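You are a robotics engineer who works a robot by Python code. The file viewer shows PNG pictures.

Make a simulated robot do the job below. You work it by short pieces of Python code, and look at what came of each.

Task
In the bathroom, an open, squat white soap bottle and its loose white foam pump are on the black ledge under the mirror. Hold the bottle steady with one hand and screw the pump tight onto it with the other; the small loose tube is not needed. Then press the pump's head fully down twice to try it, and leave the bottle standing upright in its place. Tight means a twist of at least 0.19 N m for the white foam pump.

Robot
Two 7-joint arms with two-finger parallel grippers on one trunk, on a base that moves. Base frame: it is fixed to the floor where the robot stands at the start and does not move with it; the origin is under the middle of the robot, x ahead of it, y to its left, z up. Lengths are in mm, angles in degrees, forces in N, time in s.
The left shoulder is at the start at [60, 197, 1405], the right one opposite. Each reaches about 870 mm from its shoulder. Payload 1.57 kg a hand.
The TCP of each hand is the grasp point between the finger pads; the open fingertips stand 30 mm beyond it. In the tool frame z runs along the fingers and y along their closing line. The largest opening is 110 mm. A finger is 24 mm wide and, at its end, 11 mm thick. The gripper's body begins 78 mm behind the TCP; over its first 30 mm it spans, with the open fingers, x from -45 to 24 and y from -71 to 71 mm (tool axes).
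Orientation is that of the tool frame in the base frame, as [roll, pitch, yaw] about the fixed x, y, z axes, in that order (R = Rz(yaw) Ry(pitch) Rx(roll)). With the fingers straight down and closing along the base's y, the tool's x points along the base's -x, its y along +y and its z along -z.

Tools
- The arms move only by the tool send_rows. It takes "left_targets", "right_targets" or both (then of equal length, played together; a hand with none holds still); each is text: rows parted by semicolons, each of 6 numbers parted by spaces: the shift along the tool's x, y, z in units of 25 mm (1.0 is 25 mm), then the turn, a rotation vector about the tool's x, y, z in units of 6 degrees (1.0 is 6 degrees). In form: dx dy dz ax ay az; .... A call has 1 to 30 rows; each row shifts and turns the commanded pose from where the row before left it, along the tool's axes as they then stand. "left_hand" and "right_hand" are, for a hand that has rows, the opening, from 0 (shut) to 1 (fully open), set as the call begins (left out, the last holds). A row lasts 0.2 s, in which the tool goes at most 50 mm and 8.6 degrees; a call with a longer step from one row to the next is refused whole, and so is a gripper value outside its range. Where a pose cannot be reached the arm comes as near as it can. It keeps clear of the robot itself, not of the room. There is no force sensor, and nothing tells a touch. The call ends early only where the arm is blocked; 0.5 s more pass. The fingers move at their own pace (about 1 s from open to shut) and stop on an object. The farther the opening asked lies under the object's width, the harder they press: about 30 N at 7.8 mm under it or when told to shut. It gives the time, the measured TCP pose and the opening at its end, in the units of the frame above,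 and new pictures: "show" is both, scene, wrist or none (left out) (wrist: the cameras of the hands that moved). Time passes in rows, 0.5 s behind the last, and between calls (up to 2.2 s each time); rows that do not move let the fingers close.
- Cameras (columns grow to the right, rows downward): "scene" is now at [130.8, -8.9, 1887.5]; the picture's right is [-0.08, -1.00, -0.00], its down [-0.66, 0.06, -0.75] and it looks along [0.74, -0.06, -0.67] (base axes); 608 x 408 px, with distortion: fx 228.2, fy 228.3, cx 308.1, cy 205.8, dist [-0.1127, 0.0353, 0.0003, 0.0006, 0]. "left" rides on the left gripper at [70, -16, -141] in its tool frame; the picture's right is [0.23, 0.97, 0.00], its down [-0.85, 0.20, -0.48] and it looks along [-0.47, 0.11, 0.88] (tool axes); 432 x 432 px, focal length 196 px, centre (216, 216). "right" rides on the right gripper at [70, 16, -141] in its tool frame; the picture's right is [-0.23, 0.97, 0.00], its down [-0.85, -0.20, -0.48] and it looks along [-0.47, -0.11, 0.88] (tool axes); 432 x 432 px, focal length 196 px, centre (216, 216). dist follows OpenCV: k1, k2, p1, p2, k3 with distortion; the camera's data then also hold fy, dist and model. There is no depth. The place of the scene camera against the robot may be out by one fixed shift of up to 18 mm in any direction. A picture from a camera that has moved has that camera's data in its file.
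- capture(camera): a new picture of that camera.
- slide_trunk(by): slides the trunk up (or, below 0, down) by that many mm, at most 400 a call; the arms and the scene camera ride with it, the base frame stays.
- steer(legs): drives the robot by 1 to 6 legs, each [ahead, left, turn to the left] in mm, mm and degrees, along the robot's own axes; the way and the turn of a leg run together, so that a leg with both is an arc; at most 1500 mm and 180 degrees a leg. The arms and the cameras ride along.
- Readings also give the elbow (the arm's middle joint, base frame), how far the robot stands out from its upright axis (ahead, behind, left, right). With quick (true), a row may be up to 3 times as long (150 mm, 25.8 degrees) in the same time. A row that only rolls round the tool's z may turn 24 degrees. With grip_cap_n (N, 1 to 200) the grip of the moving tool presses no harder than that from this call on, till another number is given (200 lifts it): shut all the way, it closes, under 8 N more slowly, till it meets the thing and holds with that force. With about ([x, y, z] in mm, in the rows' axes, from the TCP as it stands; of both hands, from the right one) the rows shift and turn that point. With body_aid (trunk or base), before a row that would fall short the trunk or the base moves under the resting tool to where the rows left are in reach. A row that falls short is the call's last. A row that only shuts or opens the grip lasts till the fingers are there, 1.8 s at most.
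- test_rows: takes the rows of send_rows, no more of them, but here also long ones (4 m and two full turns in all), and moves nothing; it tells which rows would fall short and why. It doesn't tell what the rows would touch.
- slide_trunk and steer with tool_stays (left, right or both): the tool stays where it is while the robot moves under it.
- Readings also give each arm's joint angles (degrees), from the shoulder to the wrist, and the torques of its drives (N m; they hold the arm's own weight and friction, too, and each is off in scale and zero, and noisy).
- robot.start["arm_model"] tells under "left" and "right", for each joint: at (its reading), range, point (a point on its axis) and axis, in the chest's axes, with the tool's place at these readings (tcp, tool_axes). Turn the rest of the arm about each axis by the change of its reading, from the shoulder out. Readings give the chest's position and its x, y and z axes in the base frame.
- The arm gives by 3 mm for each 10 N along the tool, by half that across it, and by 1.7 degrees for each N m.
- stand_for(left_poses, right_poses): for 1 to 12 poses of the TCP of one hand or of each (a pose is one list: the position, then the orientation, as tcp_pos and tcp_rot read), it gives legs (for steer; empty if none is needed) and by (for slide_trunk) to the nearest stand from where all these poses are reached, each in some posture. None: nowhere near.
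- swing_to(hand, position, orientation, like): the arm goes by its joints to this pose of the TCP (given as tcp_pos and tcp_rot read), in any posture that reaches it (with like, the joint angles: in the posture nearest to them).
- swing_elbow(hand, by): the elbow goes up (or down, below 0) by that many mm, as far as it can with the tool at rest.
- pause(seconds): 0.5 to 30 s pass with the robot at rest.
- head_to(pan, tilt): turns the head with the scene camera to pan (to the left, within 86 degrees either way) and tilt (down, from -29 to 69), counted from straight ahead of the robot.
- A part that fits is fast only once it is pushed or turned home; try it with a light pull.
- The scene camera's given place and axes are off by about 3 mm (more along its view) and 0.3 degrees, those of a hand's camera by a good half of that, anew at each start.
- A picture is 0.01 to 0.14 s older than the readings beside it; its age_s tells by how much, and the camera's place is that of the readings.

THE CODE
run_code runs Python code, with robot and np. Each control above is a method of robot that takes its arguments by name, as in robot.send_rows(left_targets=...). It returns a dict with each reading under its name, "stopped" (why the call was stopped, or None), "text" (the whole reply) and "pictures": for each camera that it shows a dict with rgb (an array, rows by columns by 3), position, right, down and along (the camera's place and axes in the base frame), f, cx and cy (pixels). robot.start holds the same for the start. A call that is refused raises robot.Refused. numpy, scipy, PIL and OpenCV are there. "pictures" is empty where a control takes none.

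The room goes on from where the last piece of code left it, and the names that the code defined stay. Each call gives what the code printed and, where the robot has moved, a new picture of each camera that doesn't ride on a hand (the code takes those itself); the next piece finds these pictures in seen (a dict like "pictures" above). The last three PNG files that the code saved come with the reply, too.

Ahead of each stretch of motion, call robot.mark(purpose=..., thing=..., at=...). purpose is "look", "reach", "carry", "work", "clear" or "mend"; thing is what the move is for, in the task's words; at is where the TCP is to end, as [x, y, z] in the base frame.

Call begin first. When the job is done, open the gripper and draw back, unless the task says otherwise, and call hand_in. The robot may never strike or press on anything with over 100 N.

Request:
begin()

```text
The code runs in /workdir/runs/start0.
time: 0.0
left_tcp_pos: [508.9, 101.0, 1256.7]
left_tcp_rot: [180.0, -0.1, 179.9]
left_opening: 110.1
left_joint angles: [-12.6, 30.2, -0.8, 96.3, 0.5, 53.5, 11.7]
left_joint torques: [0.07, -14.43, -0.1, -5.89, 0.03, 0.02, 0.04]
left_elbow: [243.4, 159.4, 1658.3]
right_tcp_pos: [376.5, -246.0, 1268.1]
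right_tcp_rot: [179.9, -0.1, 180.0]
right_opening: 110.0
right_joint angles: [-5.0, 7.8, -14.6, 128.0, 2.9, 44.4, -11.6]
right_joint torques: [-0.49, -8.33, -0.63, -5.66, -0.01, -0.09, 0.03]
right_elbow: [137.0, -199.5, 1706.5]
trunk travel left (down, up): [-900.0, 90.0]
robot x, y, heading: [1.2, -1.7, -0.0]
stands out: [558.0, 289.0, 277.0, 318.0]
chest position: [3.6, -1.3, 1404.7]
chest axes: [[1.0, 0.0, -0.002], [0.0, 1.0, 0.0005], [0.002, -0.0005, 1.0]]
head pan, tilt: [-4.7, 41.7]
at 0 s; pictures: scene
```

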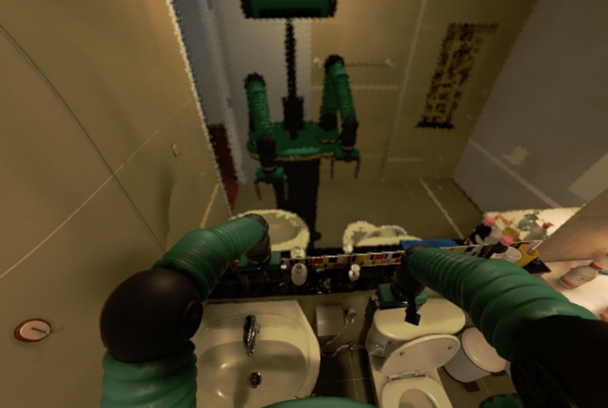

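```python
from PIL import Image
import cv2, json
print(robot.start.keys())
print(json.dumps(robot.start['arm_model'],default=str))
def save(p,name,box=None,s=1):
    im=Image.fromarray(np.asarray(p['rgb']).astype(np.uint8))
    if box: im=im.crop(box)
    im=im.resize((int(im.width*s),int(im.height*s)),Image.BICUBIC)
    im.save(name)
S0=robot.start['pictures']['scene']
print({k:v for k,v in S0.items() if k!='rgb'})
save(S0,'s0.png',(240,220,420,330),6)
L0=robot.capture(camera='left'); R0=robot.capture(camera='right')
print(L0.keys())
L0=L0['pictures']['left'];R0=R0['pictures']['right']
print({k:v for k,v in L0.items() if k!='rgb'})
save(L0,'l0.png',None,2);save(R0,'r0.png',None,2)
```

```text
dict_keys(['stopped', 'text', 'time', 'left_tcp_pos', 'left_tcp_rot', 'left_opening', 'left_joint angles', 'left_joint torques', 'left_elbow', 'right_tcp_pos', 'right_tcp_rot', 'right_opening', 'right_joint angles', 'right_joint torques', 'right_elbow', 'trunk travel left (down, up)', 'robot x, y, heading', 'stands out', 'chest position', 'chest axes', 'head pan, tilt', 'pictures', 'arm_model'])
{"left": {"at": [-12.62, 30.16, -0.78, 96.25, 0.47, 53.53, 11.66], "range": [[-129.0, 129.0], [-18.0, 155.0], [-147.0, 147.0], [2.0, 147.0], [-164.0, 164.0], [-115.0, 115.0], [-172.0, 172.0]], "point": [[57.3, 197.8, -99.0], [57.1, 197.9, 1.0], [102.6, 187.7, 81.7], [238.9, 157.7, 252.1], [337.6, 137.0, 222.1], [503.7, 102.8, 97.6], [503.9, 102.7, 27.6]], "axis": [[-0.002, 0.0005, 1.0], [0.2184, 0.9759, 0.0], [-0.4885, 0.1093, -0.8657], [0.2069, 0.9783, 0.0068], [-0.7894, 0.1628, 0.5918], [0.2021, 0.9794, 0.0002], [-0.0031, 0.0005, 1.0]], "slides": [false, false, false, false, false, false, false], "tcp": [504.4, 102.6, -145.4], "tool_axes": [[-1.0, 0.0, -0.0031], [0.0, 1.0, -0.0005], [0.0031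, -0.0005, -1.0]]}, "right": {"at": [-4.95, 7.85, -14.6, 128.01, 2.86, 44.37, -11.55], "range": [[-129.0, 129.0], [-18.0, 155.0], [-147.0, 147.0], [2.0, 147.0], [-164.0, 164.0], [-115.0, 115.0], [-172.0, 172.0]], "point": [[57.3, -196.6, -98.8], [57.1, -196.5, 1.2], [69.6, -195.4, 93.5], [133.4, -198.7, 304.4], [226.6, -215.9, 258.7], [371.2, -245.4, 108.8], [371.4, -245.4, 38.8]], "axis": [[0.002, -0.0005, -1.0], [-0.0863, 0.9963, -0.0007], [0.134, 0.0123, 0.9909], [0.1652, 0.9857, -0.0345], [0.6874, -0.1402, -0.7126], [0.2003, 0.9797, 0.0005], [0.0031, -0.0001, -1.0]], "slides": [false, false, false, false, false, false, false], "tcp": [371.9, -245.4, -134.2], "tool_axes": [[-1.0, 0.0001, -0.0031], [0.0001, 1.0, -0.0001], [0.0031, -0.0001, -1.0]]}}
{'position': array([ 130.8,   -8.9, 1887.5]), 'right': array([-8.210e-02, -9.966e-01, -3.000e-04]), 'down': array([-0.664 ,  0.055 , -0.7457]), 'along': array([ 0.7432, -0.061 , -0.6663]), 'f': 228.2, 'cx': 308.1, 'cy': 205.8, 'fy': 228.3, 'dist': array([-0.1127,  0.0353,  0.0003,  0.0006,  0.    ]), 'model': 'radial', 'age_s': 0.044}
dict_keys(['stopped', 'text', 'taken', 'pictures'])
{'position': array([ 440.5,   86.6, 1395.7]), 'right': array([-0.2277,  0.9738,  0.0014]), 'down': array([0.8554, 0.1992, 0.4781]), 'along': array([ 0.4652,  0.11  , -0.8783]), 'f': 195.7, 'cx': 216.0, 'cy': 216.0, 'age_s': 0.036}
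at 0 s; pictures: s0.png, l0.png, r0.png
```

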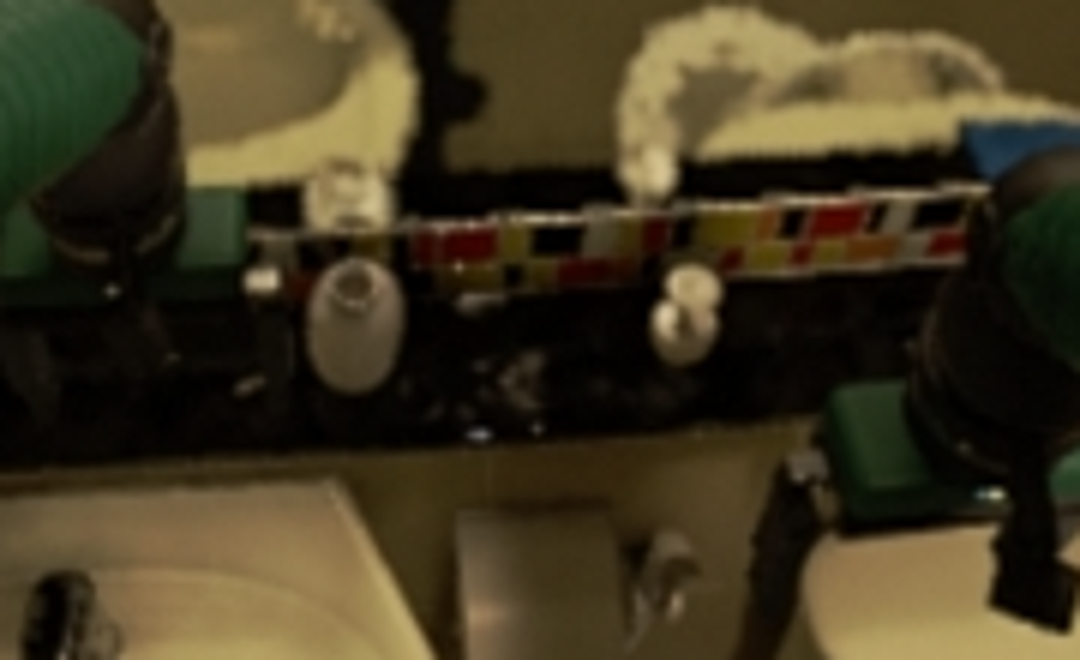

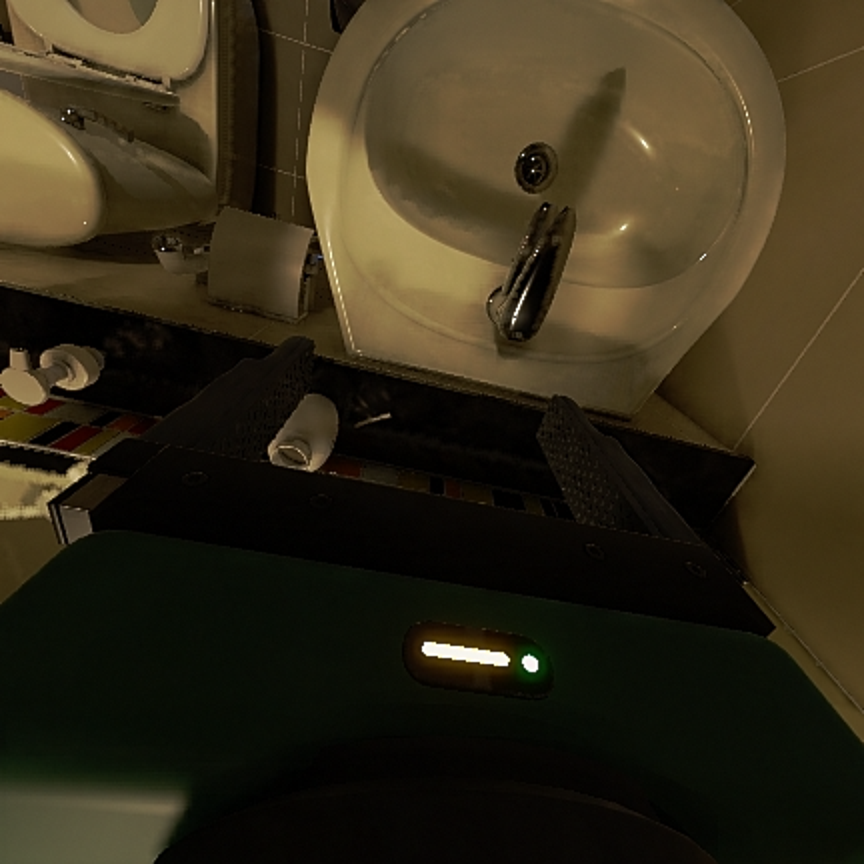

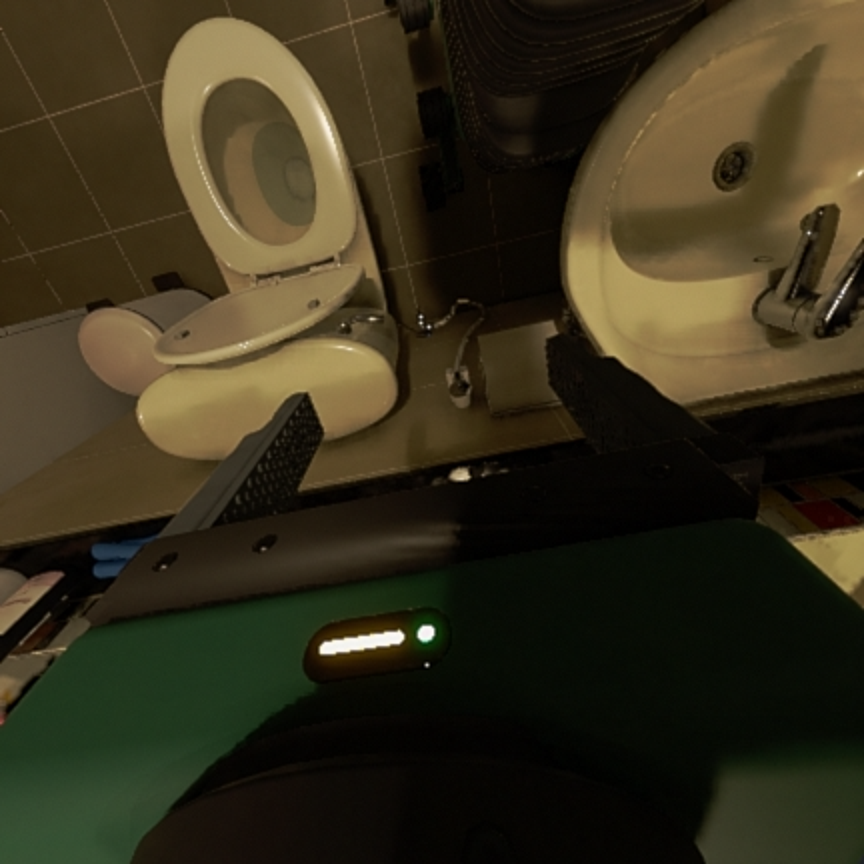

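```python
from scipy.spatial.transform import Rotation as Rot
def ray(p,u,v):
    fy=p.get('fy',p['f'])
    if p.get('dist') is not None:
        K=np.array([[p['f'],0,p['cx']],[0,fy,p['cy']],[0,0,1.]])
        x,y=cv2.undistortPointsIter(np.array([[[u,v]]],float),K,np.array(p['dist'],float),None,None,(3,100,1e-9))[0,0]
    else: x,y=(u-p['cx'])/p['f'],(v-p['cy'])/fy
    d=x*np.array(p['right'])+y*np.array(p['down'])+np.array(p['along'])
    return np.array(p['position'],float),d/np.linalg.norm(d)
def proj(p,P):
    P=np.atleast_2d(P).astype(float)-np.array(p['position'])
    c=np.c_[P@p['right'],P@p['down'],P@p['along']]
    x,y=c[:,0]/c[:,2],c[:,1]/c[:,2]
    if p.get('dist') is not None:
        k1,k2,p1,p2,k3=p['dist'];r2=x*x+y*y;k=1+k1*r2+k2*r2**2+k3*r2**3
        x,y=x*k+2*p1*x*y+p2*(r2+2*x*x),y*k+p1*(r2+2*y*y)+2*p2*x*y
    return np.c_[x*p['f']+p['cx'],y*p.get('fy',p['f'])+p['cy']]
def tri(*rs):
    A=np.zeros((3,3));b=np.zeros(3)
    for o,d in rs:
        M=np.eye(3)-np.outer(d,d);A+=M;b+=M@o
    P=np.linalg.solve(A,b)
    return P.round(1),[round(float(np.linalg.norm(np.cross(P-o,d))),1) for o,d in rs]
def onz(r,z):
    o,d=r;return (o+d*(z-o[2])/d[2]).round(1)
def crop(p,name,box,s,gam=1.0):
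    a=np.asarray(p['rgb']).astype(float)/255
    a=(a**gam*255).astype(np.uint8)
    im=Image.fromarray(a).crop(box);im=im.resize((im.width*s,im.height*s),Image.BICUBIC);im.save(name)
crop(L0,'a.png',(0,150,70,230),12,.7)
crop(L0,'b.png',(120,170,210,250),11,.7)
crop(S0,'c.png',(270,240,380,300),10,.7)
```

```text
at 0 s; pictures: a.png, b.png, c.png
```

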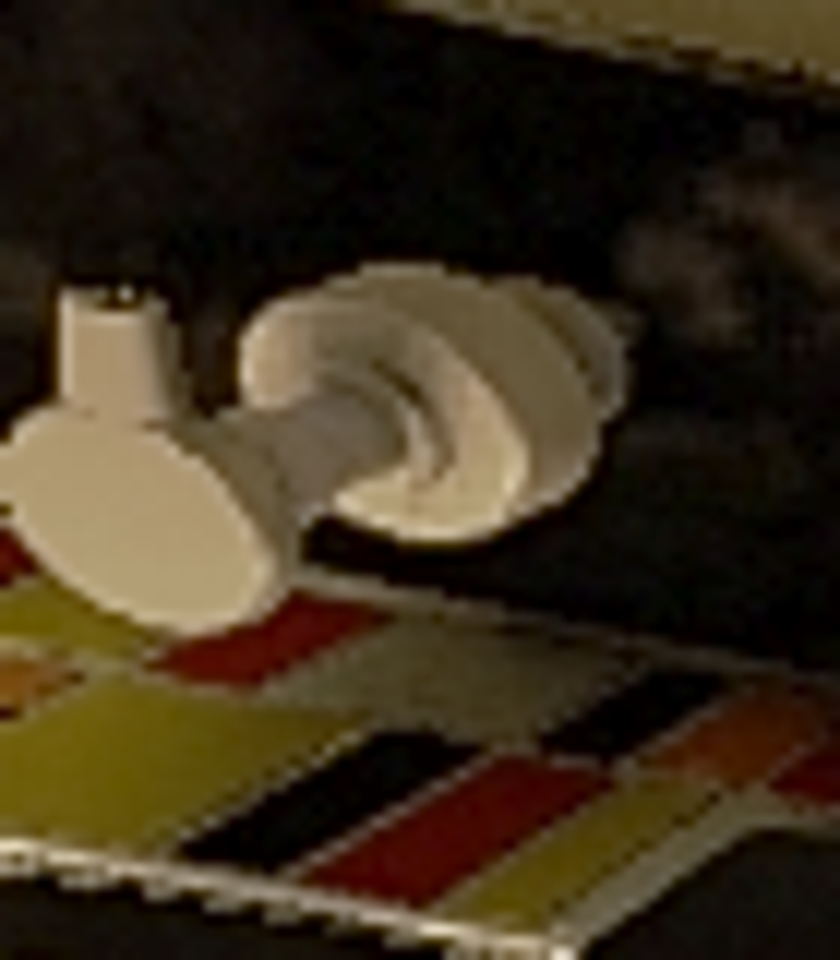

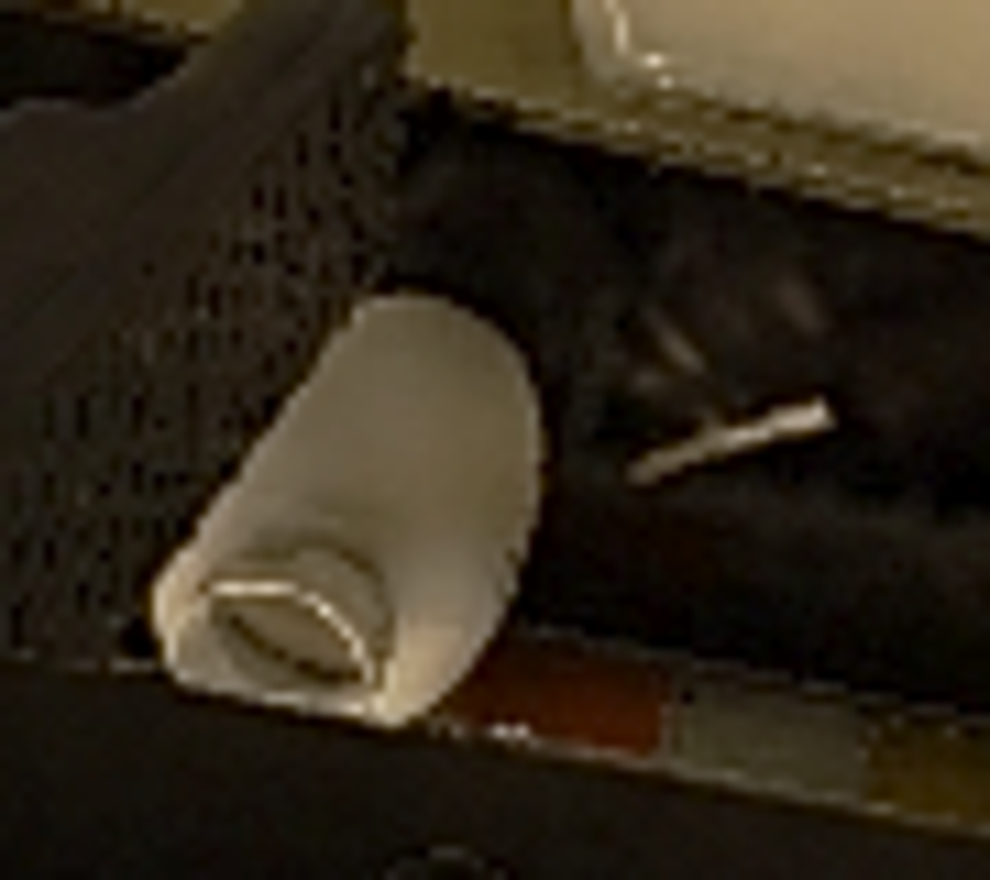

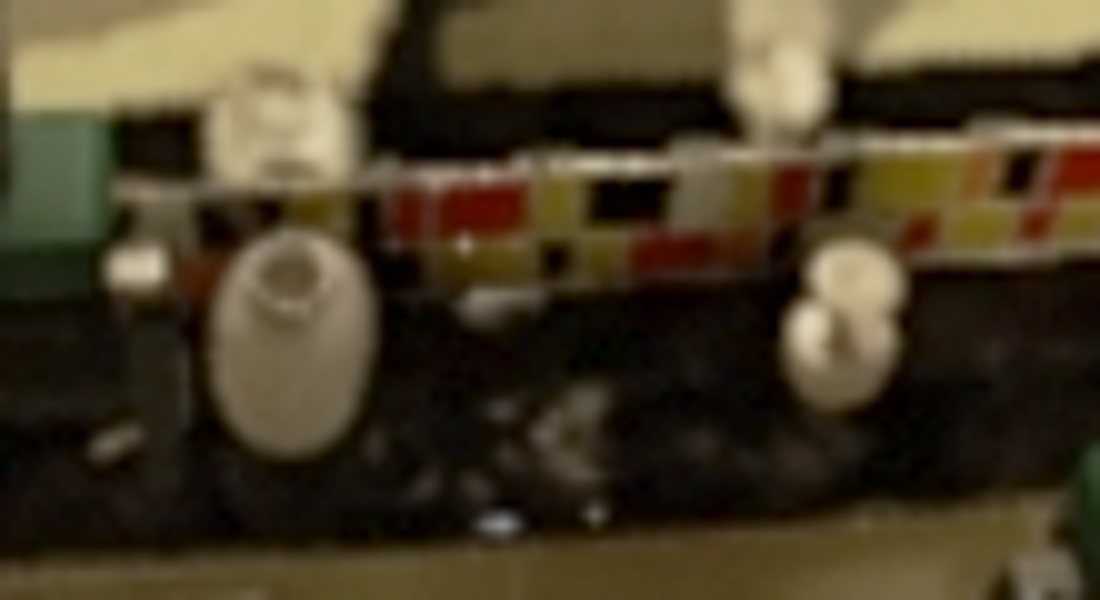

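```python
def c2(box,s,x,y): return box[0]+x/s-.5,box[1]+y/s-.5
A=lambda x,y:ray(L0,*c2((0,150),12,x,y)); B=lambda x,y:ray(L0,*c2((120,170),11,x,y)); C=lambda x,y:ray(S0,*c2((270,240),10,x,y))
print('neck',tri(B(290,635),C(292,273)))
print('head',tri(A(135,520),C(856,278)))
print('collar top',tri(A(385,420),C(840,335)))
print('tube',tri(B(735,440),C(115,442)))
print('tile corner', tri(A(565,950),C(680,150)))
for z in (1040,1060,1080,1100):
    print(z,'front',onz(C(100,562),z),onz(C(1000,500),z),'L',onz(ray(L0,0,143),z),onz(ray(L0,376,229),z),'back',onz(C(600,290),z),onz(A(300,575),z),onz(B(800,690),z))
```

```text
neck (array([ 700. ,  -13.4, 1021.6]), [1.9, 1.9])
head (array([ 656.3, -252.3, 1054.7]), [3.1, 3.1])
collar top (array([ 657. , -252.3, 1008. ]), [2.8, 2.8])
tube (array([657.5,  67.3, 970.1]), [6.7, 6.7])
tile corner (array([ 709.8, -183.9, 1076.9]), [0.3, 0.3])
1040 front [ 558.5   68.8 1040. ] [ 553.4 -290.7 1040. ] L [ 574.1 -262.7 1040. ] [ 581.8  473.4 1040. ] back [ 666.1 -144.8 1040. ] [ 673.8 -244.8 1040. ] [ 679.6   90.1 1040. ]
1060 front [ 548.4   66.9 1060. ] [ 543.5 -284.  1060. ] L [ 566.6 -243.1 1060. ] [ 573.9  451.7 1060. ] back [ 653.5 -141.6 1060. ] [ 660.7 -226.1 1060. ] [ 666.1   89.9 1060. ]
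1080 front [ 538.3   65.1 1080. ] [ 533.5 -277.4 1080. ] L [ 559.1 -223.4 1080. ] [ 565.9  429.9 1080. ] back [ 640.8 -138.4 1080. ] [ 647.6 -207.5 1080. ] [ 652.7   89.7 1080. ]
1100 front [ 528.2   63.3 1100. ] [ 523.5 -270.7 1100. ] L [ 551.6 -203.8 1100. ] [ 558.   408.2 1100. ] back [ 628.2 -135.2 1100. ] [ 634.5 -188.9 1100. ] [ 639.2   89.5 1100. ]
at 0 s; pictures: none, as the robot has not moved
```

```python
l=lambda x,y:ray(L0,x/2-.5,y/2-.5); r=lambda x,y:ray(R0,x/2-.5,y/2-.5); s=lambda x,y:ray(S0,x,y)
print('drain',tri(l(536,167),r(733,166)),tri(l(536,167),r(733,166),s(255,379)))
print('paper holder corner',tri(l(224,208),r(479,336)),tri(l(208,298),r(491,414)))
print('spray',tri(l(168,243),r(458,385)))
print('sink back corner',tri(l(350,355),ray(S0,*c2((240,220),6,335,482))))
print('tap end',tri(l(520,335),r(830,325)))
print('tap spout',tri(l(557,208),r(822,210)))
for z in (760,800,840):
    print(z,[onz(r(*q),z) for q in [(563,260),(590,170),(660,70),(740,0)]],[onz(l(*q),z) for q in [(307,160),(345,10),(786,140),(740,10)]])
for z in (920,940,960,980):
    print(z,'front R',onz(r(330,484),z),onz(r(780,404),z),'L',onz(l(0,286),z),onz(l(752,458),z),'S',onz(C(100,562),z),onz(C(1000,500),z),'back',onz(C(600,290),z),onz(A(300,575),z),onz(B(800,690),z))
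print('base',onz(r(480,165),250),onz(r(480,165),350),onz(r(432,185),60))
crop(R0,'a.png',(200,180,432,290),4,.5)
crop(L0,'b.png',(0,120,400,280),3,.5)
```

```text
drain (array([340.8, 217.5, 713.7]), [0.1, 0.1]) (array([340.5, 210.1, 722.7]), [5.8, 1.2, 6.9])
paper holder corner (array([ 489.2, -195.3,  772.7]), [2.9, 2.9]) (array([ 607. , -200.1,  818.5]), [0.1, 0.1])
spray (array([ 543.4, -244.1,  824.8]), [2.1, 2.1])
sink back corner (array([634.3,  10.2, 840.3]), [2.1, 2.1])
tap end (array([532.7, 218.7, 922.8]), [3.0, 3.0])
tap spout (array([399.5, 221.6, 877.7]), [3.6, 3.6])
760 [array([404.9, -49.1, 760. ]), array([298.3,  -4.3, 760. ]), array([212. ,  85.6, 760. ]), array([168.9, 174.8, 760. ])] [array([410., -93., 760.]), array([254.6, -61.1, 760. ]), array([244.6, 518.6, 760. ]), array([149.6, 386.9, 760. ])]
800 [array([398.9, -60.2, 800. ]), array([298.8, -18.2, 800. ]), array([217.9,  66.2, 800. ]), array([177.5, 149.9, 800. ])] [array([411.9, -81.7, 800. ]), array([266.3, -51.8, 800. ]), array([257. , 491.4, 800. ]), array([167.9, 368. , 800. ])]
840 [array([392.9, -71.4, 840. ]), array([299.4, -32.1, 840. ]), array([223.8,  46.7, 840. ]), array([186. , 124.9, 840. ])] [array([413.8, -70.4, 840. ]), array([278. , -42.5, 840. ]), array([269.3, 464.2, 840. ]), array([186.2, 349.1, 840. ])]
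920 front R [ 616.5 -463.7  920. ] [631.2 181.6 920. ] L [ 618.2 -381.3  920. ] [628.3 601.5 920. ] S [619.1  79.8 920. ] [ 613.3 -330.5  920. ] back [ 741.9 -164.1  920. ] [ 752.5 -356.6  920. ] [760.2  91.3 920. ]
940 front R [ 603.8 -454.1  940. ] [618.  164.7 940. ] L [ 610.8 -361.7  940. ] [620.4 579.9 940. ] S [609.   77.9 940. ] [ 603.3 -323.9  940. ] back [ 729.3 -160.9  940. ] [ 739.4 -337.9  940. ] [746.8  91.1 940. ]
960 front R [ 591.2 -444.6  960. ] [604.7 147.9 960. ] L [ 603.3 -342.   960. ] [612.5 558.2 960. ] S [598.9  76.1 960. ] [ 593.3 -317.3  960. ] back [ 716.6 -157.7  960. ] [ 726.3 -319.3  960. ] [733.3  90.9 960. ]
980 front R [ 578.5 -435.   980. ] [591.5 131.  980. ] L [ 595.8 -322.3  980. ] [604.6 536.6 980. ] S [588.8  74.3 980. ] [ 583.4 -310.6  980. ] back [ 704.  -154.5  980. ] [ 713.2 -300.7  980. ] [719.9  90.7 980. ]
base [218.7 -89.2 250. ] [ 226.4 -101.3  350. ] [ 219.8 -210.7   60. ]
at 0 s; pictures: a.png, b.png
```

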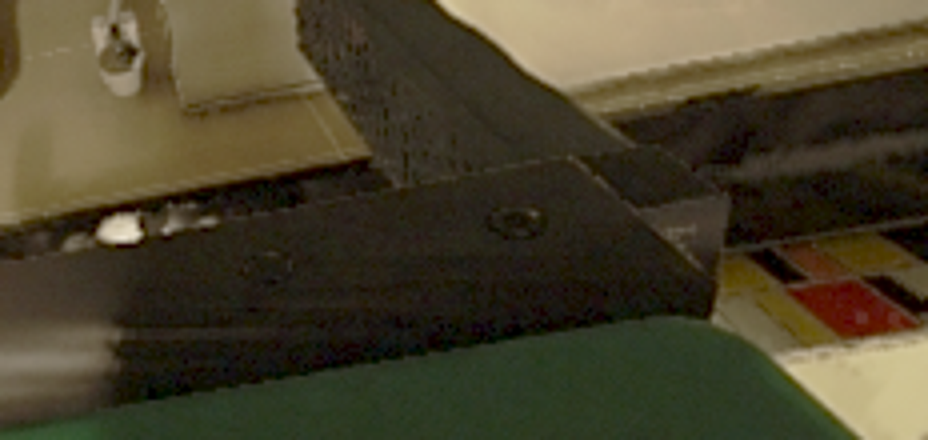

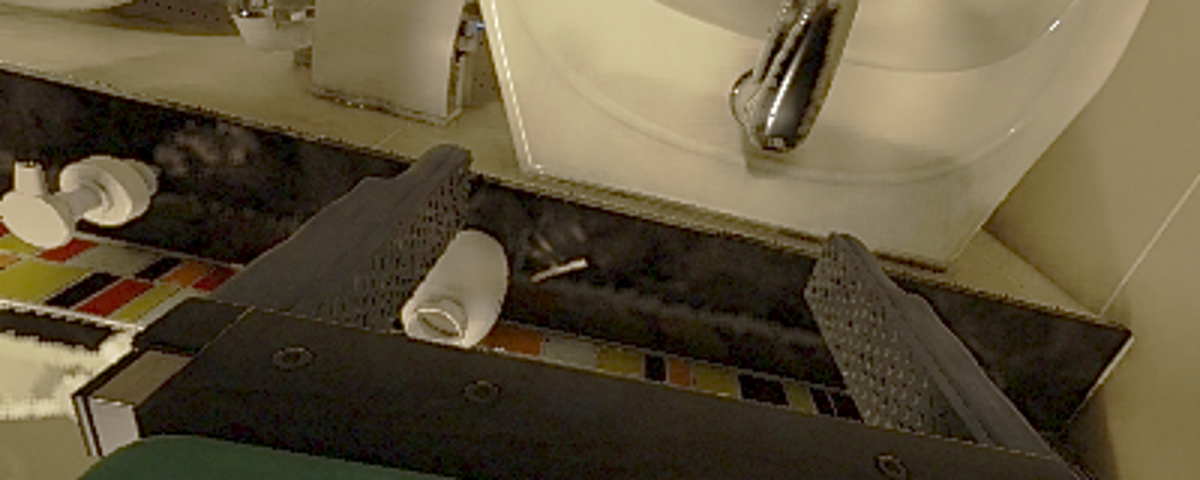

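```python
from scipy.optimize import least_squares
AM=robot.start['arm_model']
def fk(h,q,full=False):
    m=AM[h];R=np.eye(3);t=np.zeros(3);pts=[];axs=[]
    for i in range(7):
        a=np.array(m['axis'][i]);a=a/np.linalg.norm(a);p=np.array(m['point'][i])
        pts.append(R@p+t);axs.append(R@a)
        Ri=Rot.from_rotvec(a*np.radians(q[i]-m['at'][i])).as_matrix()
        t=R@(p-Ri@p)+t;R=R@Ri
    P=R@np.array(m['tcp'])+t;T=R@np.array(m['tool_axes']).T
    return (P,T,np.array(pts),np.array(axs)) if full else (P,T)
def ik(h,P,T,chest,q0,w=0.02):
    rg=np.array(AM[h]['range'])
    def f(q):
        p,t=fk(h,q)
        return np.r_[p+chest-P,Rot.from_matrix(t@T.T).as_rotvec()*300,w*(q-q0)]
    s=least_squares(f,np.clip(q0,rg[:,0]+1,rg[:,1]-1),bounds=(rg[:,0],rg[:,1]))
    return s.x.round(0),round(float(np.linalg.norm(s.fun[:6])),1),(fk(h,s.x,True)[2][[3,5]]+chest).round(0).tolist()
def side(yaw,pitch=0,up=True):
    y,p=np.radians([yaw,pitch])
    z=np.array([np.cos(y)*np.cos(p),np.sin(y)*np.cos(p),-np.sin(p)])
    x=np.array([np.cos(y)*np.sin(p),np.sin(y)*np.sin(p),np.cos(p)])*(1 if up else -1)
    return np.c_[x,np.cross(z,x),z]
def down(yaw=0): return Rot.from_euler('xyz',[180,0,180+yaw],degrees=True).as_matrix()
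rng=np.random.default_rng(0)
for dz in (-100,-200):
  ch=np.array([3.6,-1.3,1404.7+dz])
  for yaw in (0,-20):
    for up in (True,False):
      print('dz',dz,'yaw',yaw,'up',up)
      for q0 in ([-20,60,0,90,0,-50,160],[-20,60,0,90,0,-50,-160],[0,70,60,80,90,50,0],[0,70,-60,80,-90,50,0],[0,70,60,80,-90,50,0],[0,70,-60,80,90,50,0]):
        o=ik('left',np.array([690,-13,990.]),side(yaw,10,up),ch,np.array(q0,float))
        if o[1]<2: print('   ',o)
  print('R pick',ik('right',np.array([657,-252,1015.]),down(),ch,np.array(AM['right']['at'])))
  print('R work',ik('right',np.array([570,-60,1100.]),down(),ch,np.array(AM['right']['at'])))
```

```text
dz -100 yaw 0 up True
    (array([-21.,  83.,  10.,  80.,  25., -68., 163.]), 0.0, [[351.0, 80.0, 1312.0], [451.0, -13.0, 1032.0]])
    (array([ -47.,   86.,  -25.,   80.,   45.,  -53., -172.]), 0.0, [[286.0, -20.0, 1296.0], [451.0, -13.0, 1032.0]])
    (array([ 15., 111.,  65.,  80., 164.,  72., -65.]), 0.0, [[345.0, 238.0, 1183.0], [451.0, -13.0, 1032.0]])
    (array([ -50.,   88.,  -30.,   80., -133.,   50.,   12.]), 0.0, [[273.0, -32.0, 1287.0], [451.0, -13.0, 1032.0]])
    (array([ -19.,   83.,   12.,   80., -156.,   68.,  -18.]), 0.0, [[353.0, 86.0, 1311.0], [451.0, -13.0, 1032.0]])
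    (array([ 15., 111.,  65.,  80., 164.,  72., -65.]), 0.0, [[345.0, 238.0, 1183.0], [451.0, -13.0, 1032.0]])
dz -100 yaw 0 up False
    (array([-57.,  92., -39.,  80.,  52., -44.,  19.]), 0.0, [[249.0, -50.0, 1266.0], [451.0, -13.0, 1032.0]])
    (array([  9., 101.,  53.,  80.,  -6., -74., -53.]), 0.0, [[362.0, 215.0, 1225.0], [451.0, -13.0, 1032.0]])
    (array([-30.,  82.,  -2.,  80.,  32., -63.,  -8.]), 0.0, [[333.0, 43.0, 1315.0], [451.0, -13.0, 1032.0]])
    (array([-37.,  83., -12.,  80.,  38., -59.,  -1.]), 0.0, [[313.0, 13.0, 1311.0], [451.0, -13.0, 1032.0]])
    (array([ -10.,   86.,   24.,   80., -164.,   72.,  152.]), 0.0, [[365.0, 127.0, 1297.0], [451.0, -13.0, 1032.0]])
    (array([-65., 100., -52.,  80.,  57., -34.,  29.]), 0.0, [[215.0, -64.0, 1229.0], [451.0, -13.0, 1032.0]])
dz -100 yaw -20 up True
    (array([-10.,  81.,  10.,  85.,  -8., -65., 172.]), 0.0, [[368.0, 139.0, 1320.0], [465.0, 69.0, 1032.0]])
    (array([ -24.,   81.,   -8.,   85.,    2.,  -66., -172.]), 0.0, [[348.0, 73.0, 1321.0], [465.0, 69.0, 1032.0]])
    (array([ 13.,  91.,  39.,  85., 158.,  58., -35.]), 0.0, [[368.0, 243.0, 1272.0], [465.0, 69.0, 1032.0]])
    (array([ -46.,   90.,  -36.,   85., -164.,   62.,   34.]), 0.0, [[292.0, -12.0, 1278.0], [465.0, 69.0, 1032.0]])
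    (array([ -46.,   90.,  -36.,   85., -164.,   62.,   34.]), 0.0, [[292.0, -12.0, 1278.0], [465.0, 69.0, 1032.0]])
    (array([  4.,  86.,  27.,  85., 164.,  62., -23.]), 0.0, [[373.0, 201.0, 1299.0], [465.0, 69.0, 1032.0]])
dz -100 yaw -20 up False
    (array([-58., 102., -54.,  85.,  25., -56.,  53.]), 0.0, [[244.0, -42.0, 1221.0], [465.0, 69.0, 1032.0]])
    (array([ 23., 102.,  53.,  85., -29., -52., -51.]), 0.0, [[348.0, 286.0, 1223.0], [465.0, 69.0, 1032.0]])
    (array([ -5.,  82.,  16.,  85., -11., -64., -14.]), 0.0, [[371.0, 162.0, 1314.0], [465.0, 69.0, 1032.0]])
    (array([-16.,  80.,   1.,  85.,  -3., -65.,  -1.]), 0.0, [[360.0, 108.0, 1323.0], [465.0, 69.0, 1032.0]])
    (array([ 20.,  98.,  49.,  85., -27., -54., -46.]), 0.0, [[355.0, 275.0, 1238.0], [465.0, 69.0, 1032.0]])
R pick (array([ 2., 73., -8., 45.,  9., 63., -8.]), 0.0, [[367.0, -214.0, 1366.0], [657.0, -252.0, 1258.0]])
R work (array([-21.,  48.,  -9.,  77.,   8.,  56.,  10.]), 0.0, [[300.0, -113.0, 1489.0], [570.0, -60.0, 1343.0]])
dz -200 yaw 0 up True
    (array([-22.,  65.,   8.,  94.,  29., -64., 163.]), 0.0, [[334.0, 82.0, 1305.0], [451.0, -13.0, 1032.0]])
    (array([ -49.,   69.,  -27.,   94.,   40.,  -50., -172.]), 0.0, [[270.0, -21.0, 1286.0], [451.0, -13.0, 1032.0]])
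    (array([ 23., 115.,  83.,  94., 164.,  73., -88.]), 0.0, [[333.0, 273.0, 1073.0], [451.0, -13.0, 1032.0]])
    (array([ -49.,   69.,  -27.,   94., -140.,   49.,    8.]), 0.0, [[270.0, -22.0, 1286.0], [451.0, -13.0, 1032.0]])
    (array([ -13.,   67.,   19.,   94., -155.,   68.,  -25.]), 0.0, [[349.0, 117.0, 1296.0], [451.0, -13.0, 1032.0]])
    (array([-80., 125., -93.,  94., 164.,  19., 140.]), 0.1, [[141.0, -48.0, 1028.0], [451.0, -13.0, 1032.0]])
dz -200 yaw 0 up False
    (array([-80., 118., -86.,  94.,  -1., -18., 117.]), 0.0, [[145.0, -66.0, 1058.0], [451.0, -13.0, 1032.0]])
    (array([ 15.,  91.,  61.,  94.,   1., -76., -63.]), 0.0, [[368.0, 247.0, 1183.0], [451.0, -13.0, 1032.0]])
    (array([-24.,  65.,   6.,  94.,  30., -63., -16.]), 0.0, [[331.0, 75.0, 1306.0], [451.0, -13.0, 1032.0]])
    (array([-57.,  74., -38.,  94.,  42., -44.,  18.]), 0.0, [[245.0, -49.0, 1264.0], [451.0, -13.0, 1032.0]])
    (array([   0.,   74.,   38.,   94., -164.,   73.,  140.]), 0.0, [[367.0, 177.0, 1265.0], [451.0, -13.0, 1032.0]])
    (array([-62.,  78., -45.,  94.,  42., -40.,  24.]), 0.0, [[229.0, -64.0, 1245.0], [451.0, -13.0, 1032.0]])
dz -200 yaw -20 up True
    (array([ -9.,  64.,  11.,  99.,  -5., -61., 172.]), 0.0, [[350.0, 145.0, 1312.0], [465.0, 69.0, 1032.0]])
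    (array([ -24.,   64.,   -9.,   99.,   -1.,  -62., -172.]), 0.0, [[330.0, 80.0, 1313.0], [465.0, 69.0, 1032.0]])
    (array([ 29.,  93.,  62.,  99., 164.,  52., -64.]), 0.2, [[347.0, 319.0, 1175.0], [465.0, 69.0, 1032.0]])
    (array([ -70.,  108.,  -76.,   99., -164.,   52.,   85.]), 0.3, [[193.0, -66.0, 1100.0], [465.0, 69.0, 1032.0]])
    (array([ -70.,  108.,  -75.,   99., -164.,   52.,   84.]), 0.4, [[194.0, -67.0, 1102.0], [465.0, 69.0, 1032.0]])
    (array([ 29.,  92.,  62.,  99., 164.,  52., -63.]), 0.3, [[347.0, 318.0, 1178.0], [465.0, 69.0, 1032.0]])
dz -200 yaw -20 up False
    (array([-66.,  97., -66.,  99.,  14., -55.,  70.]), 0.0, [[216.0, -70.0, 1156.0], [465.0, 69.0, 1032.0]])
    (array([ 32.,  99.,  68.,  99., -16., -50., -72.]), 0.0, [[338.0, 329.0, 1147.0], [465.0, 69.0, 1032.0]])
    (array([  5.,  68.,  27.,  99.,  -9., -59., -23.]), 0.0, [[361.0, 204.0, 1293.0], [465.0, 69.0, 1032.0]])
    (array([-26.,  64., -10.,  99.,  -0., -62.,   9.]), 0.0, [[328.0, 75.0, 1312.0], [465.0, 69.0, 1032.0]])
R pick (array([ 2., 63., -9., 44.,  8., 73., -8.]), 0.0, [[353.0, -213.0, 1315.0], [657.0, -252.0, 1258.0]])
R work (array([-21.,  40.,  -9.,  71.,   6.,  69.,  11.]), 0.0, [[275.0, -123.0, 1421.0], [570.0, -60.0, 1343.0]])
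at 0 s; pictures: none, as the robot has not moved
```

```python
from scipy.spatial.transform import Slerp
def pose(o,h): return np.array(o[h+'_tcp_pos'],float),Rot.from_euler('xyz',o[h+'_tcp_rot'],degrees=True).as_matrix()
def torows(p0,ps):
    P,T=p0;out=[]
    for P1,T1 in ps:
        d=T.T@(P1-P)/25;w=np.degrees(Rot.from_matrix(T.T@T1).as_rotvec())/6
        out.append(' '.join('%.4f'%v for v in np.r_[d,w]));P,T=P1,T1
    return '; '.join(out)
def ease(n):
    t=np.arange(1,n+1)/n
    return 0.6*t+0.4*(3*t*t-2*t**3)
def line(p0,p1,n,e=True):
    ts=ease(n) if e else np.arange(1,n+1)/n
    sl=Slerp([0,1],Rot.from_matrix([p0[1],p1[1]]))
    return [(p0[0]+(p1[0]-p0[0])*t,sl(min(t,1)).as_matrix()) for t in ts]
def brief(o):
    print('t',o['time'],'stopped',o['stopped'],'chest',o['chest position'])
    for h in ('left','right'):
        print(' ',h,o[h+'_tcp_pos'],o[h+'_tcp_rot'],'open',o[h+'_opening'],'q',o[h+'_joint angles'],'tq',o[h+'_joint torques'])
robot.mark(purpose='reach',thing='soap bottle and foam pump',at=[540,-13,1030])
o=robot.slide_trunk(by=-110);brief(o)
cmd={h:pose(o,h) for h in ('left','right')}
PL=(np.array([540,-10,1030.]),side(-3,10));PR=(np.array([630,-252,1135.]),down())
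ch=np.array(o['chest position'])
q0=np.array(o['left_joint angles']);q1=ik('left',*PL,ch,np.array([-10,70,25,100,20,-70,150.]))
print(q1);q1=q1[0]
n=26;pl=[]
T0=fk('left',q0)[1];T1=fk('left',q1)[1]
for t in ease(n):
    T=fk('left',q0+(q1-q0)*t)[1]
    e0=Rot.from_matrix(cmd['left'][1]@T0.T).as_rotvec();e1=Rot.from_matrix(PL[1]@T1.T).as_rotvec()
    T=Rot.from_rotvec(e0*(1-t)+e1*t).as_matrix()@T
    P=cmd['left'][0]+(PL[0]-cmd['left'][0])*np.array([t,t,t*t])
    pl.append((P,T))
pr=line(cmd['right'],PR,n)
rl=torows(cmd['left'],pl);rr=torows(cmd['right'],pr)
print(max(np.linalg.norm([float(v) for v in x.split()[3:]])*6 for x in rl.split(';')))
for P,T in pl[::4]: print(P.round(),T[:,2].round(2),(P+T@[70,-16,-141]).round())
print(robot.test_rows(left_targets=rl,right_targets=rr)['text'])
```

```text
t 1.9 stopped None chest [2.2, -0.0, 1292.1]
  left [509.9, 100.9, 1145.5] [180.0, 0.0, 179.9] open 110.1 q [-12.8, 30.1, -0.9, 96.1, 0.5, 53.8, 11.7] tq [0.48, -13.79, -0.06, -5.91, 0.04, -0.08, -0.02]
  right [375.8, -246.4, 1157.6] [179.8, 0.0, 180.0] open 110.0 q [-5.0, 7.8, -14.7, 127.9, 2.9, 44.5, -11.6] tq [-0.62, -7.88, -0.59, -5.64, 0.07, -0.17, 0.0]
(array([-12.,  73.,  26., 118.,  20., -96., 160.]), 0.0, [[356.0, 120.0, 1355.0], [301.0, 3.0, 1072.0]])
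8.881466047899975
[ 511.   98. 1145.] [ 0.03 -0.02 -1.  ] [ 437.   81. 1284.]
[ 515.   84. 1143.] [ 0.2  -0.12 -0.97] [ 428.   59. 1273.]
[ 519.   66. 1134.] [ 0.41 -0.23 -0.88] [ 427.   35. 1259.]
[ 525.   45. 1117.] [ 0.62 -0.29 -0.73] [ 433.   19. 1243.]
[ 530.   25. 1092.] [ 0.8  -0.27 -0.54] [ 435.   14. 1218.]
[ 535.    7. 1063.] [ 0.92 -0.18 -0.35] [ 428.   15. 1179.]
[ 539.   -7. 1036.] [ 0.98 -0.07 -0.2 ] [ 417.   14. 1134.]
every row is in reach
at 2 s; pictures: scene
```

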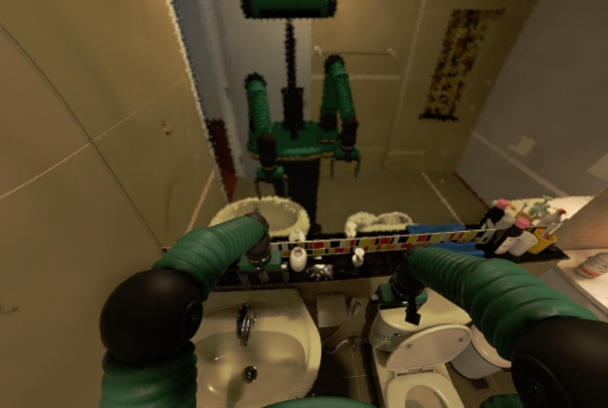

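```python
def cap(c): return robot.capture(camera=c)['pictures'][c]
S1=seen['scene'];L1=cap('left');R1=cap('right')
crop(S1,'a.png',(270,225,380,290),10,.7)
crop(L1,'b.png',(0,120,260,290),4,.6)
crop(R1,'c.png',(100,150,432,290),3,.6)
```

```text
at 2 s; pictures: a.png, b.png, c.png
```

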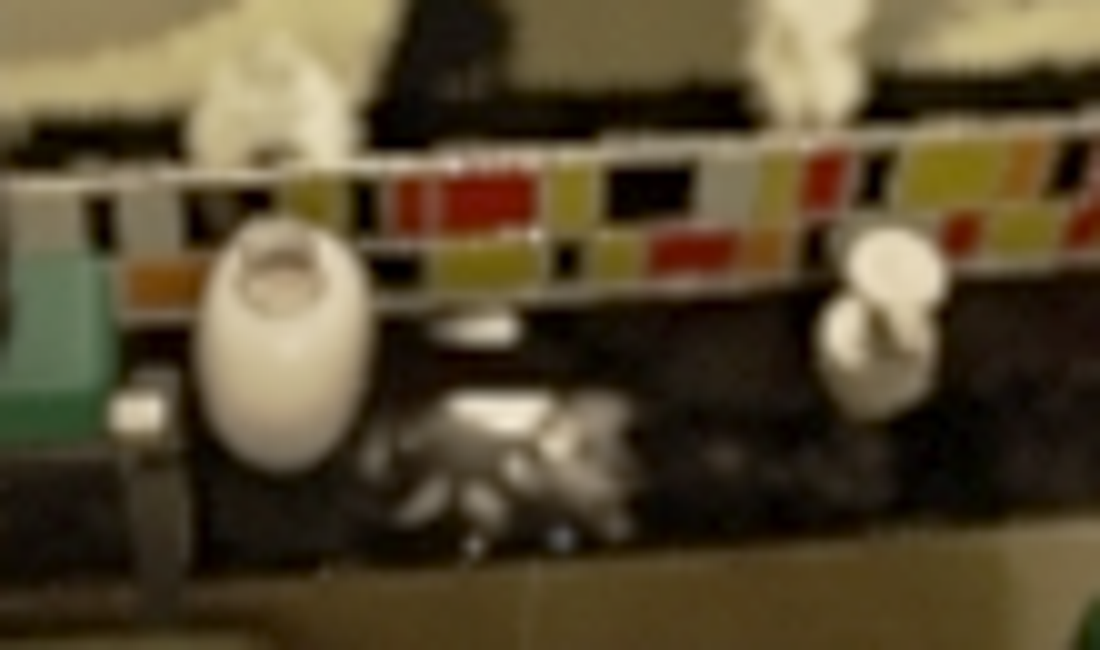

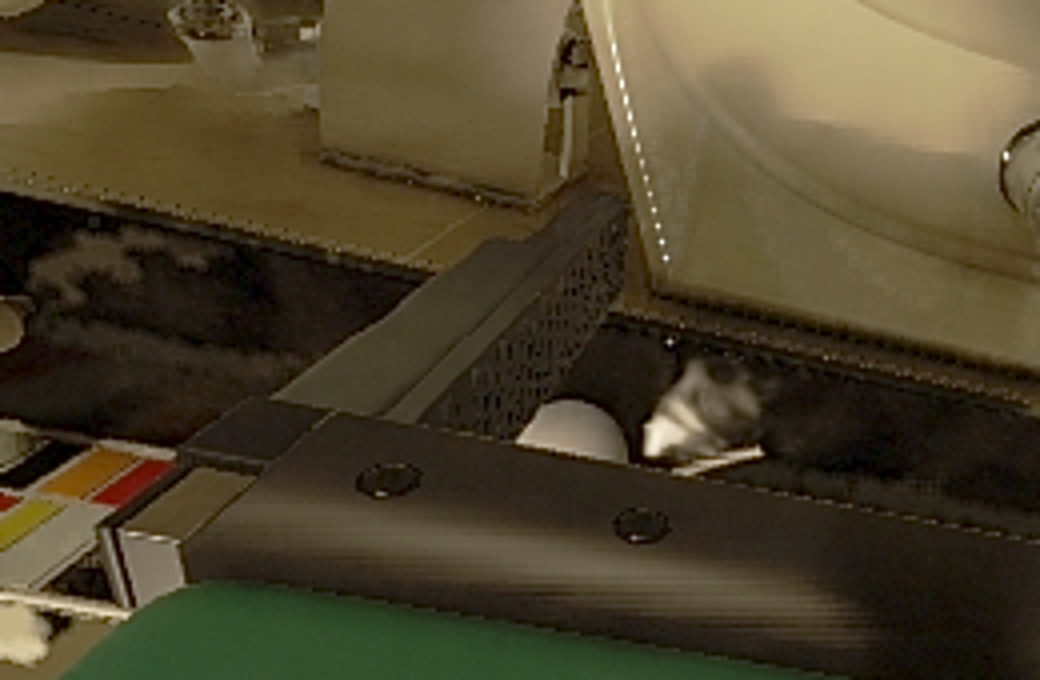

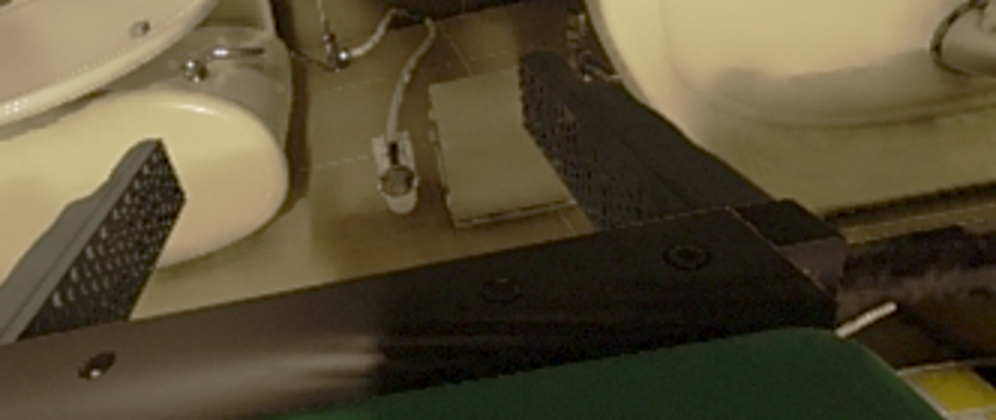

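```python
print('tube end',tri(ray(L1,*c2((0,120),4,762,452)),ray(R1,*c2((100,150),3,895,306)),B(833,412)))
C1=lambda x,y:ray(S1,*c2((270,225),10,x,y))
print('head',tri(A(135,520),C(856,278),C1(895,268)),'neck',tri(B(290,635),C(292,273),C1(282,265)))
n=28;pl=[]
for t in ease(n):
    T=fk('left',q0+(q1-q0)*t)[1]
    T=Rot.from_rotvec(e0*(1-t)+e1*t).as_matrix()@T
    P=cmd['left'][0]+(PL[0]-cmd['left'][0])*np.array([t,t,t*t])
    pl.append((P,T))
pr=line(cmd['right'],PR,n)
def go(L=None,R=None,**k):
    a={}
    if L is not None: a['left_targets']=torows(cmd['left'],L)
    if R is not None: a['right_targets']=torows(cmd['right'],R)
    o=robot.send_rows(**a,**k)
    if L is not None: cmd['left']=L[-1]
    if R is not None: cmd['right']=R[-1]
    global last;last=o
    return o
o=go(pl,pr,show='wrist');brief(o)
L2=cap('left');R2=cap('right')
crop(L2,'a.png',(0,0,432,432),2,.7);crop(R2,'b.png',(0,0,432,432),2,.7)
```

```text
tube end (array([652. ,  84.3, 972.7]), [2.7, 2.0, 1.1])
head (array([ 655.9, -252.4, 1053.9]), [3.9, 2.4, 1.5]) neck (array([ 699.2,  -13.1, 1023.2]), [1.7, 2.1, 0.4])
t 8.8 stopped None chest [3.0, -0.6, 1293.7]
  left [538.8, -8.5, 1030.8] [-179.1, -80.1, -3.8] open 110.1 q [23.2, 104.7, 56.8, 118.8, -17.0, -98.3, 111.9] tq [0.76, -12.36, 6.86, 2.06, -1.2, -0.52, -0.02]
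  right [630.4, -251.6, 1134.2] [179.8, -0.1, 180.0] open 110.0 q [0.3, 52.6, -10.5, 58.6, 8.9, 69.6, -9.8] tq [-0.63, -18.62, -1.49, -7.06, 0.0, -0.03, 0.05]
at 9 s; pictures: scene, a.png, b.png
```

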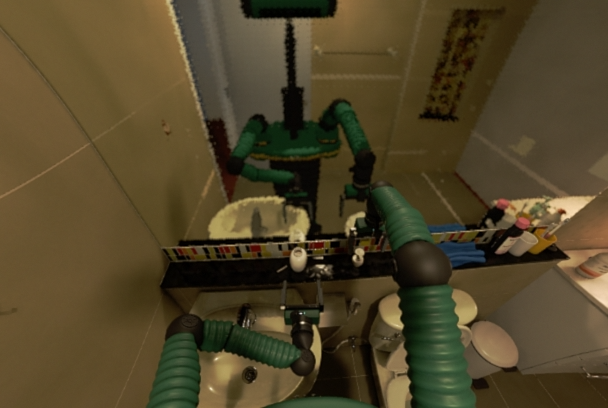

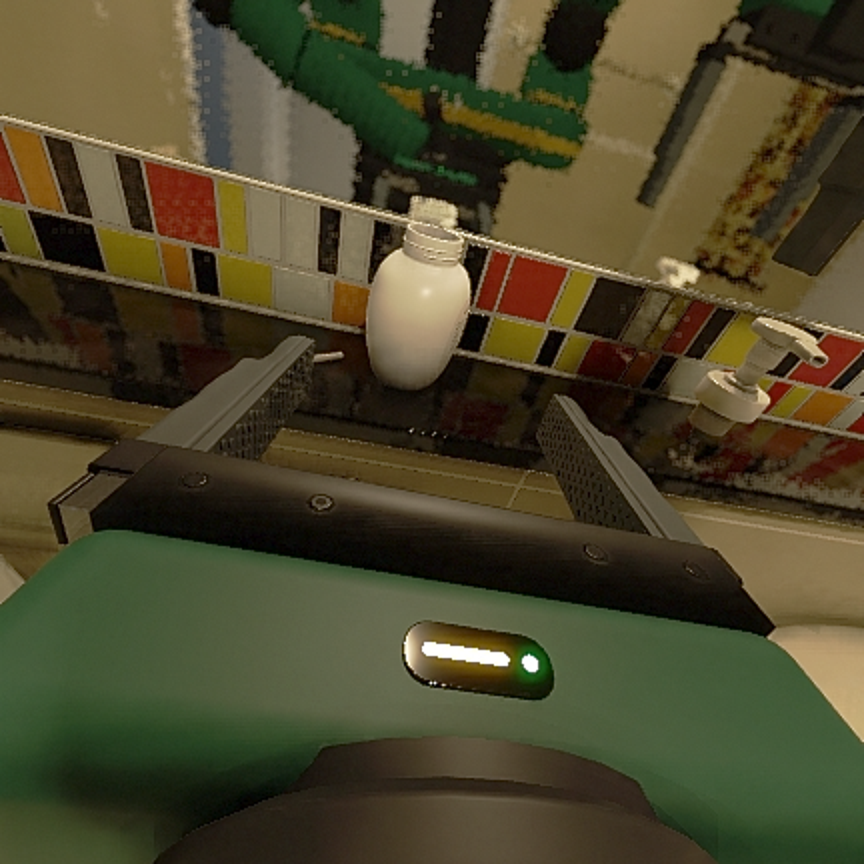

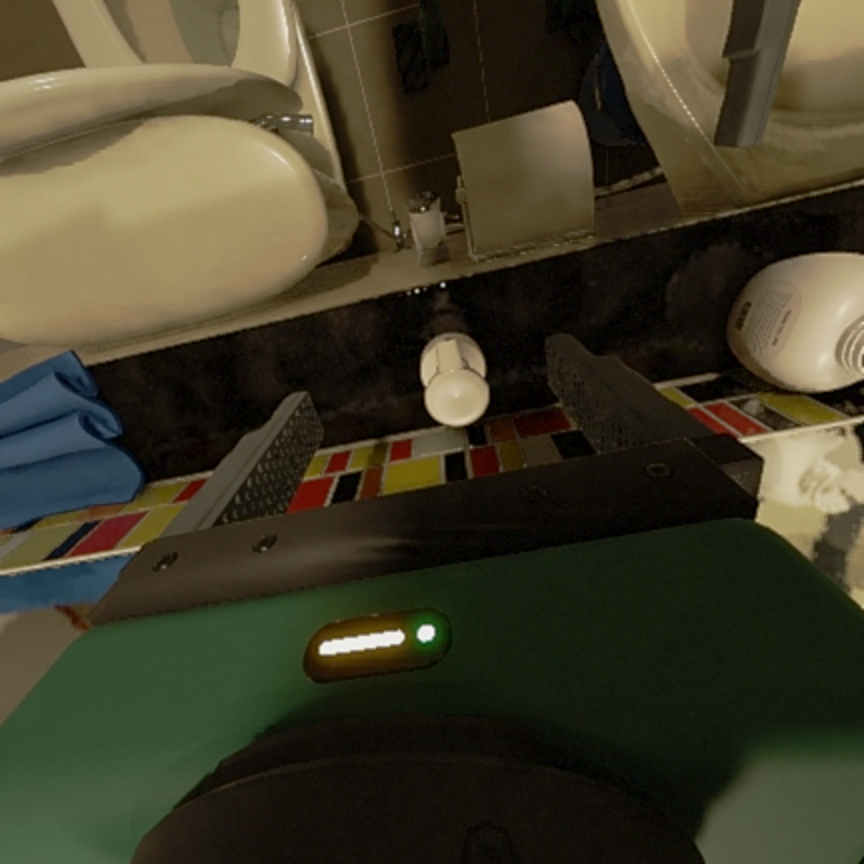

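```python
S2=seen['scene']
crop(L2,'a.png',(170,95,250,205),9,.8)
crop(L2,'b.png',(335,145,425,230),11,.8)
crop(R2,'c.png',(195,150,265,225),12,.8)
print(last['left_elbow'])
```

```text
[341.2, 285.8, 1196.4]
at 9 s; pictures: a.png, b.png, c.png
```

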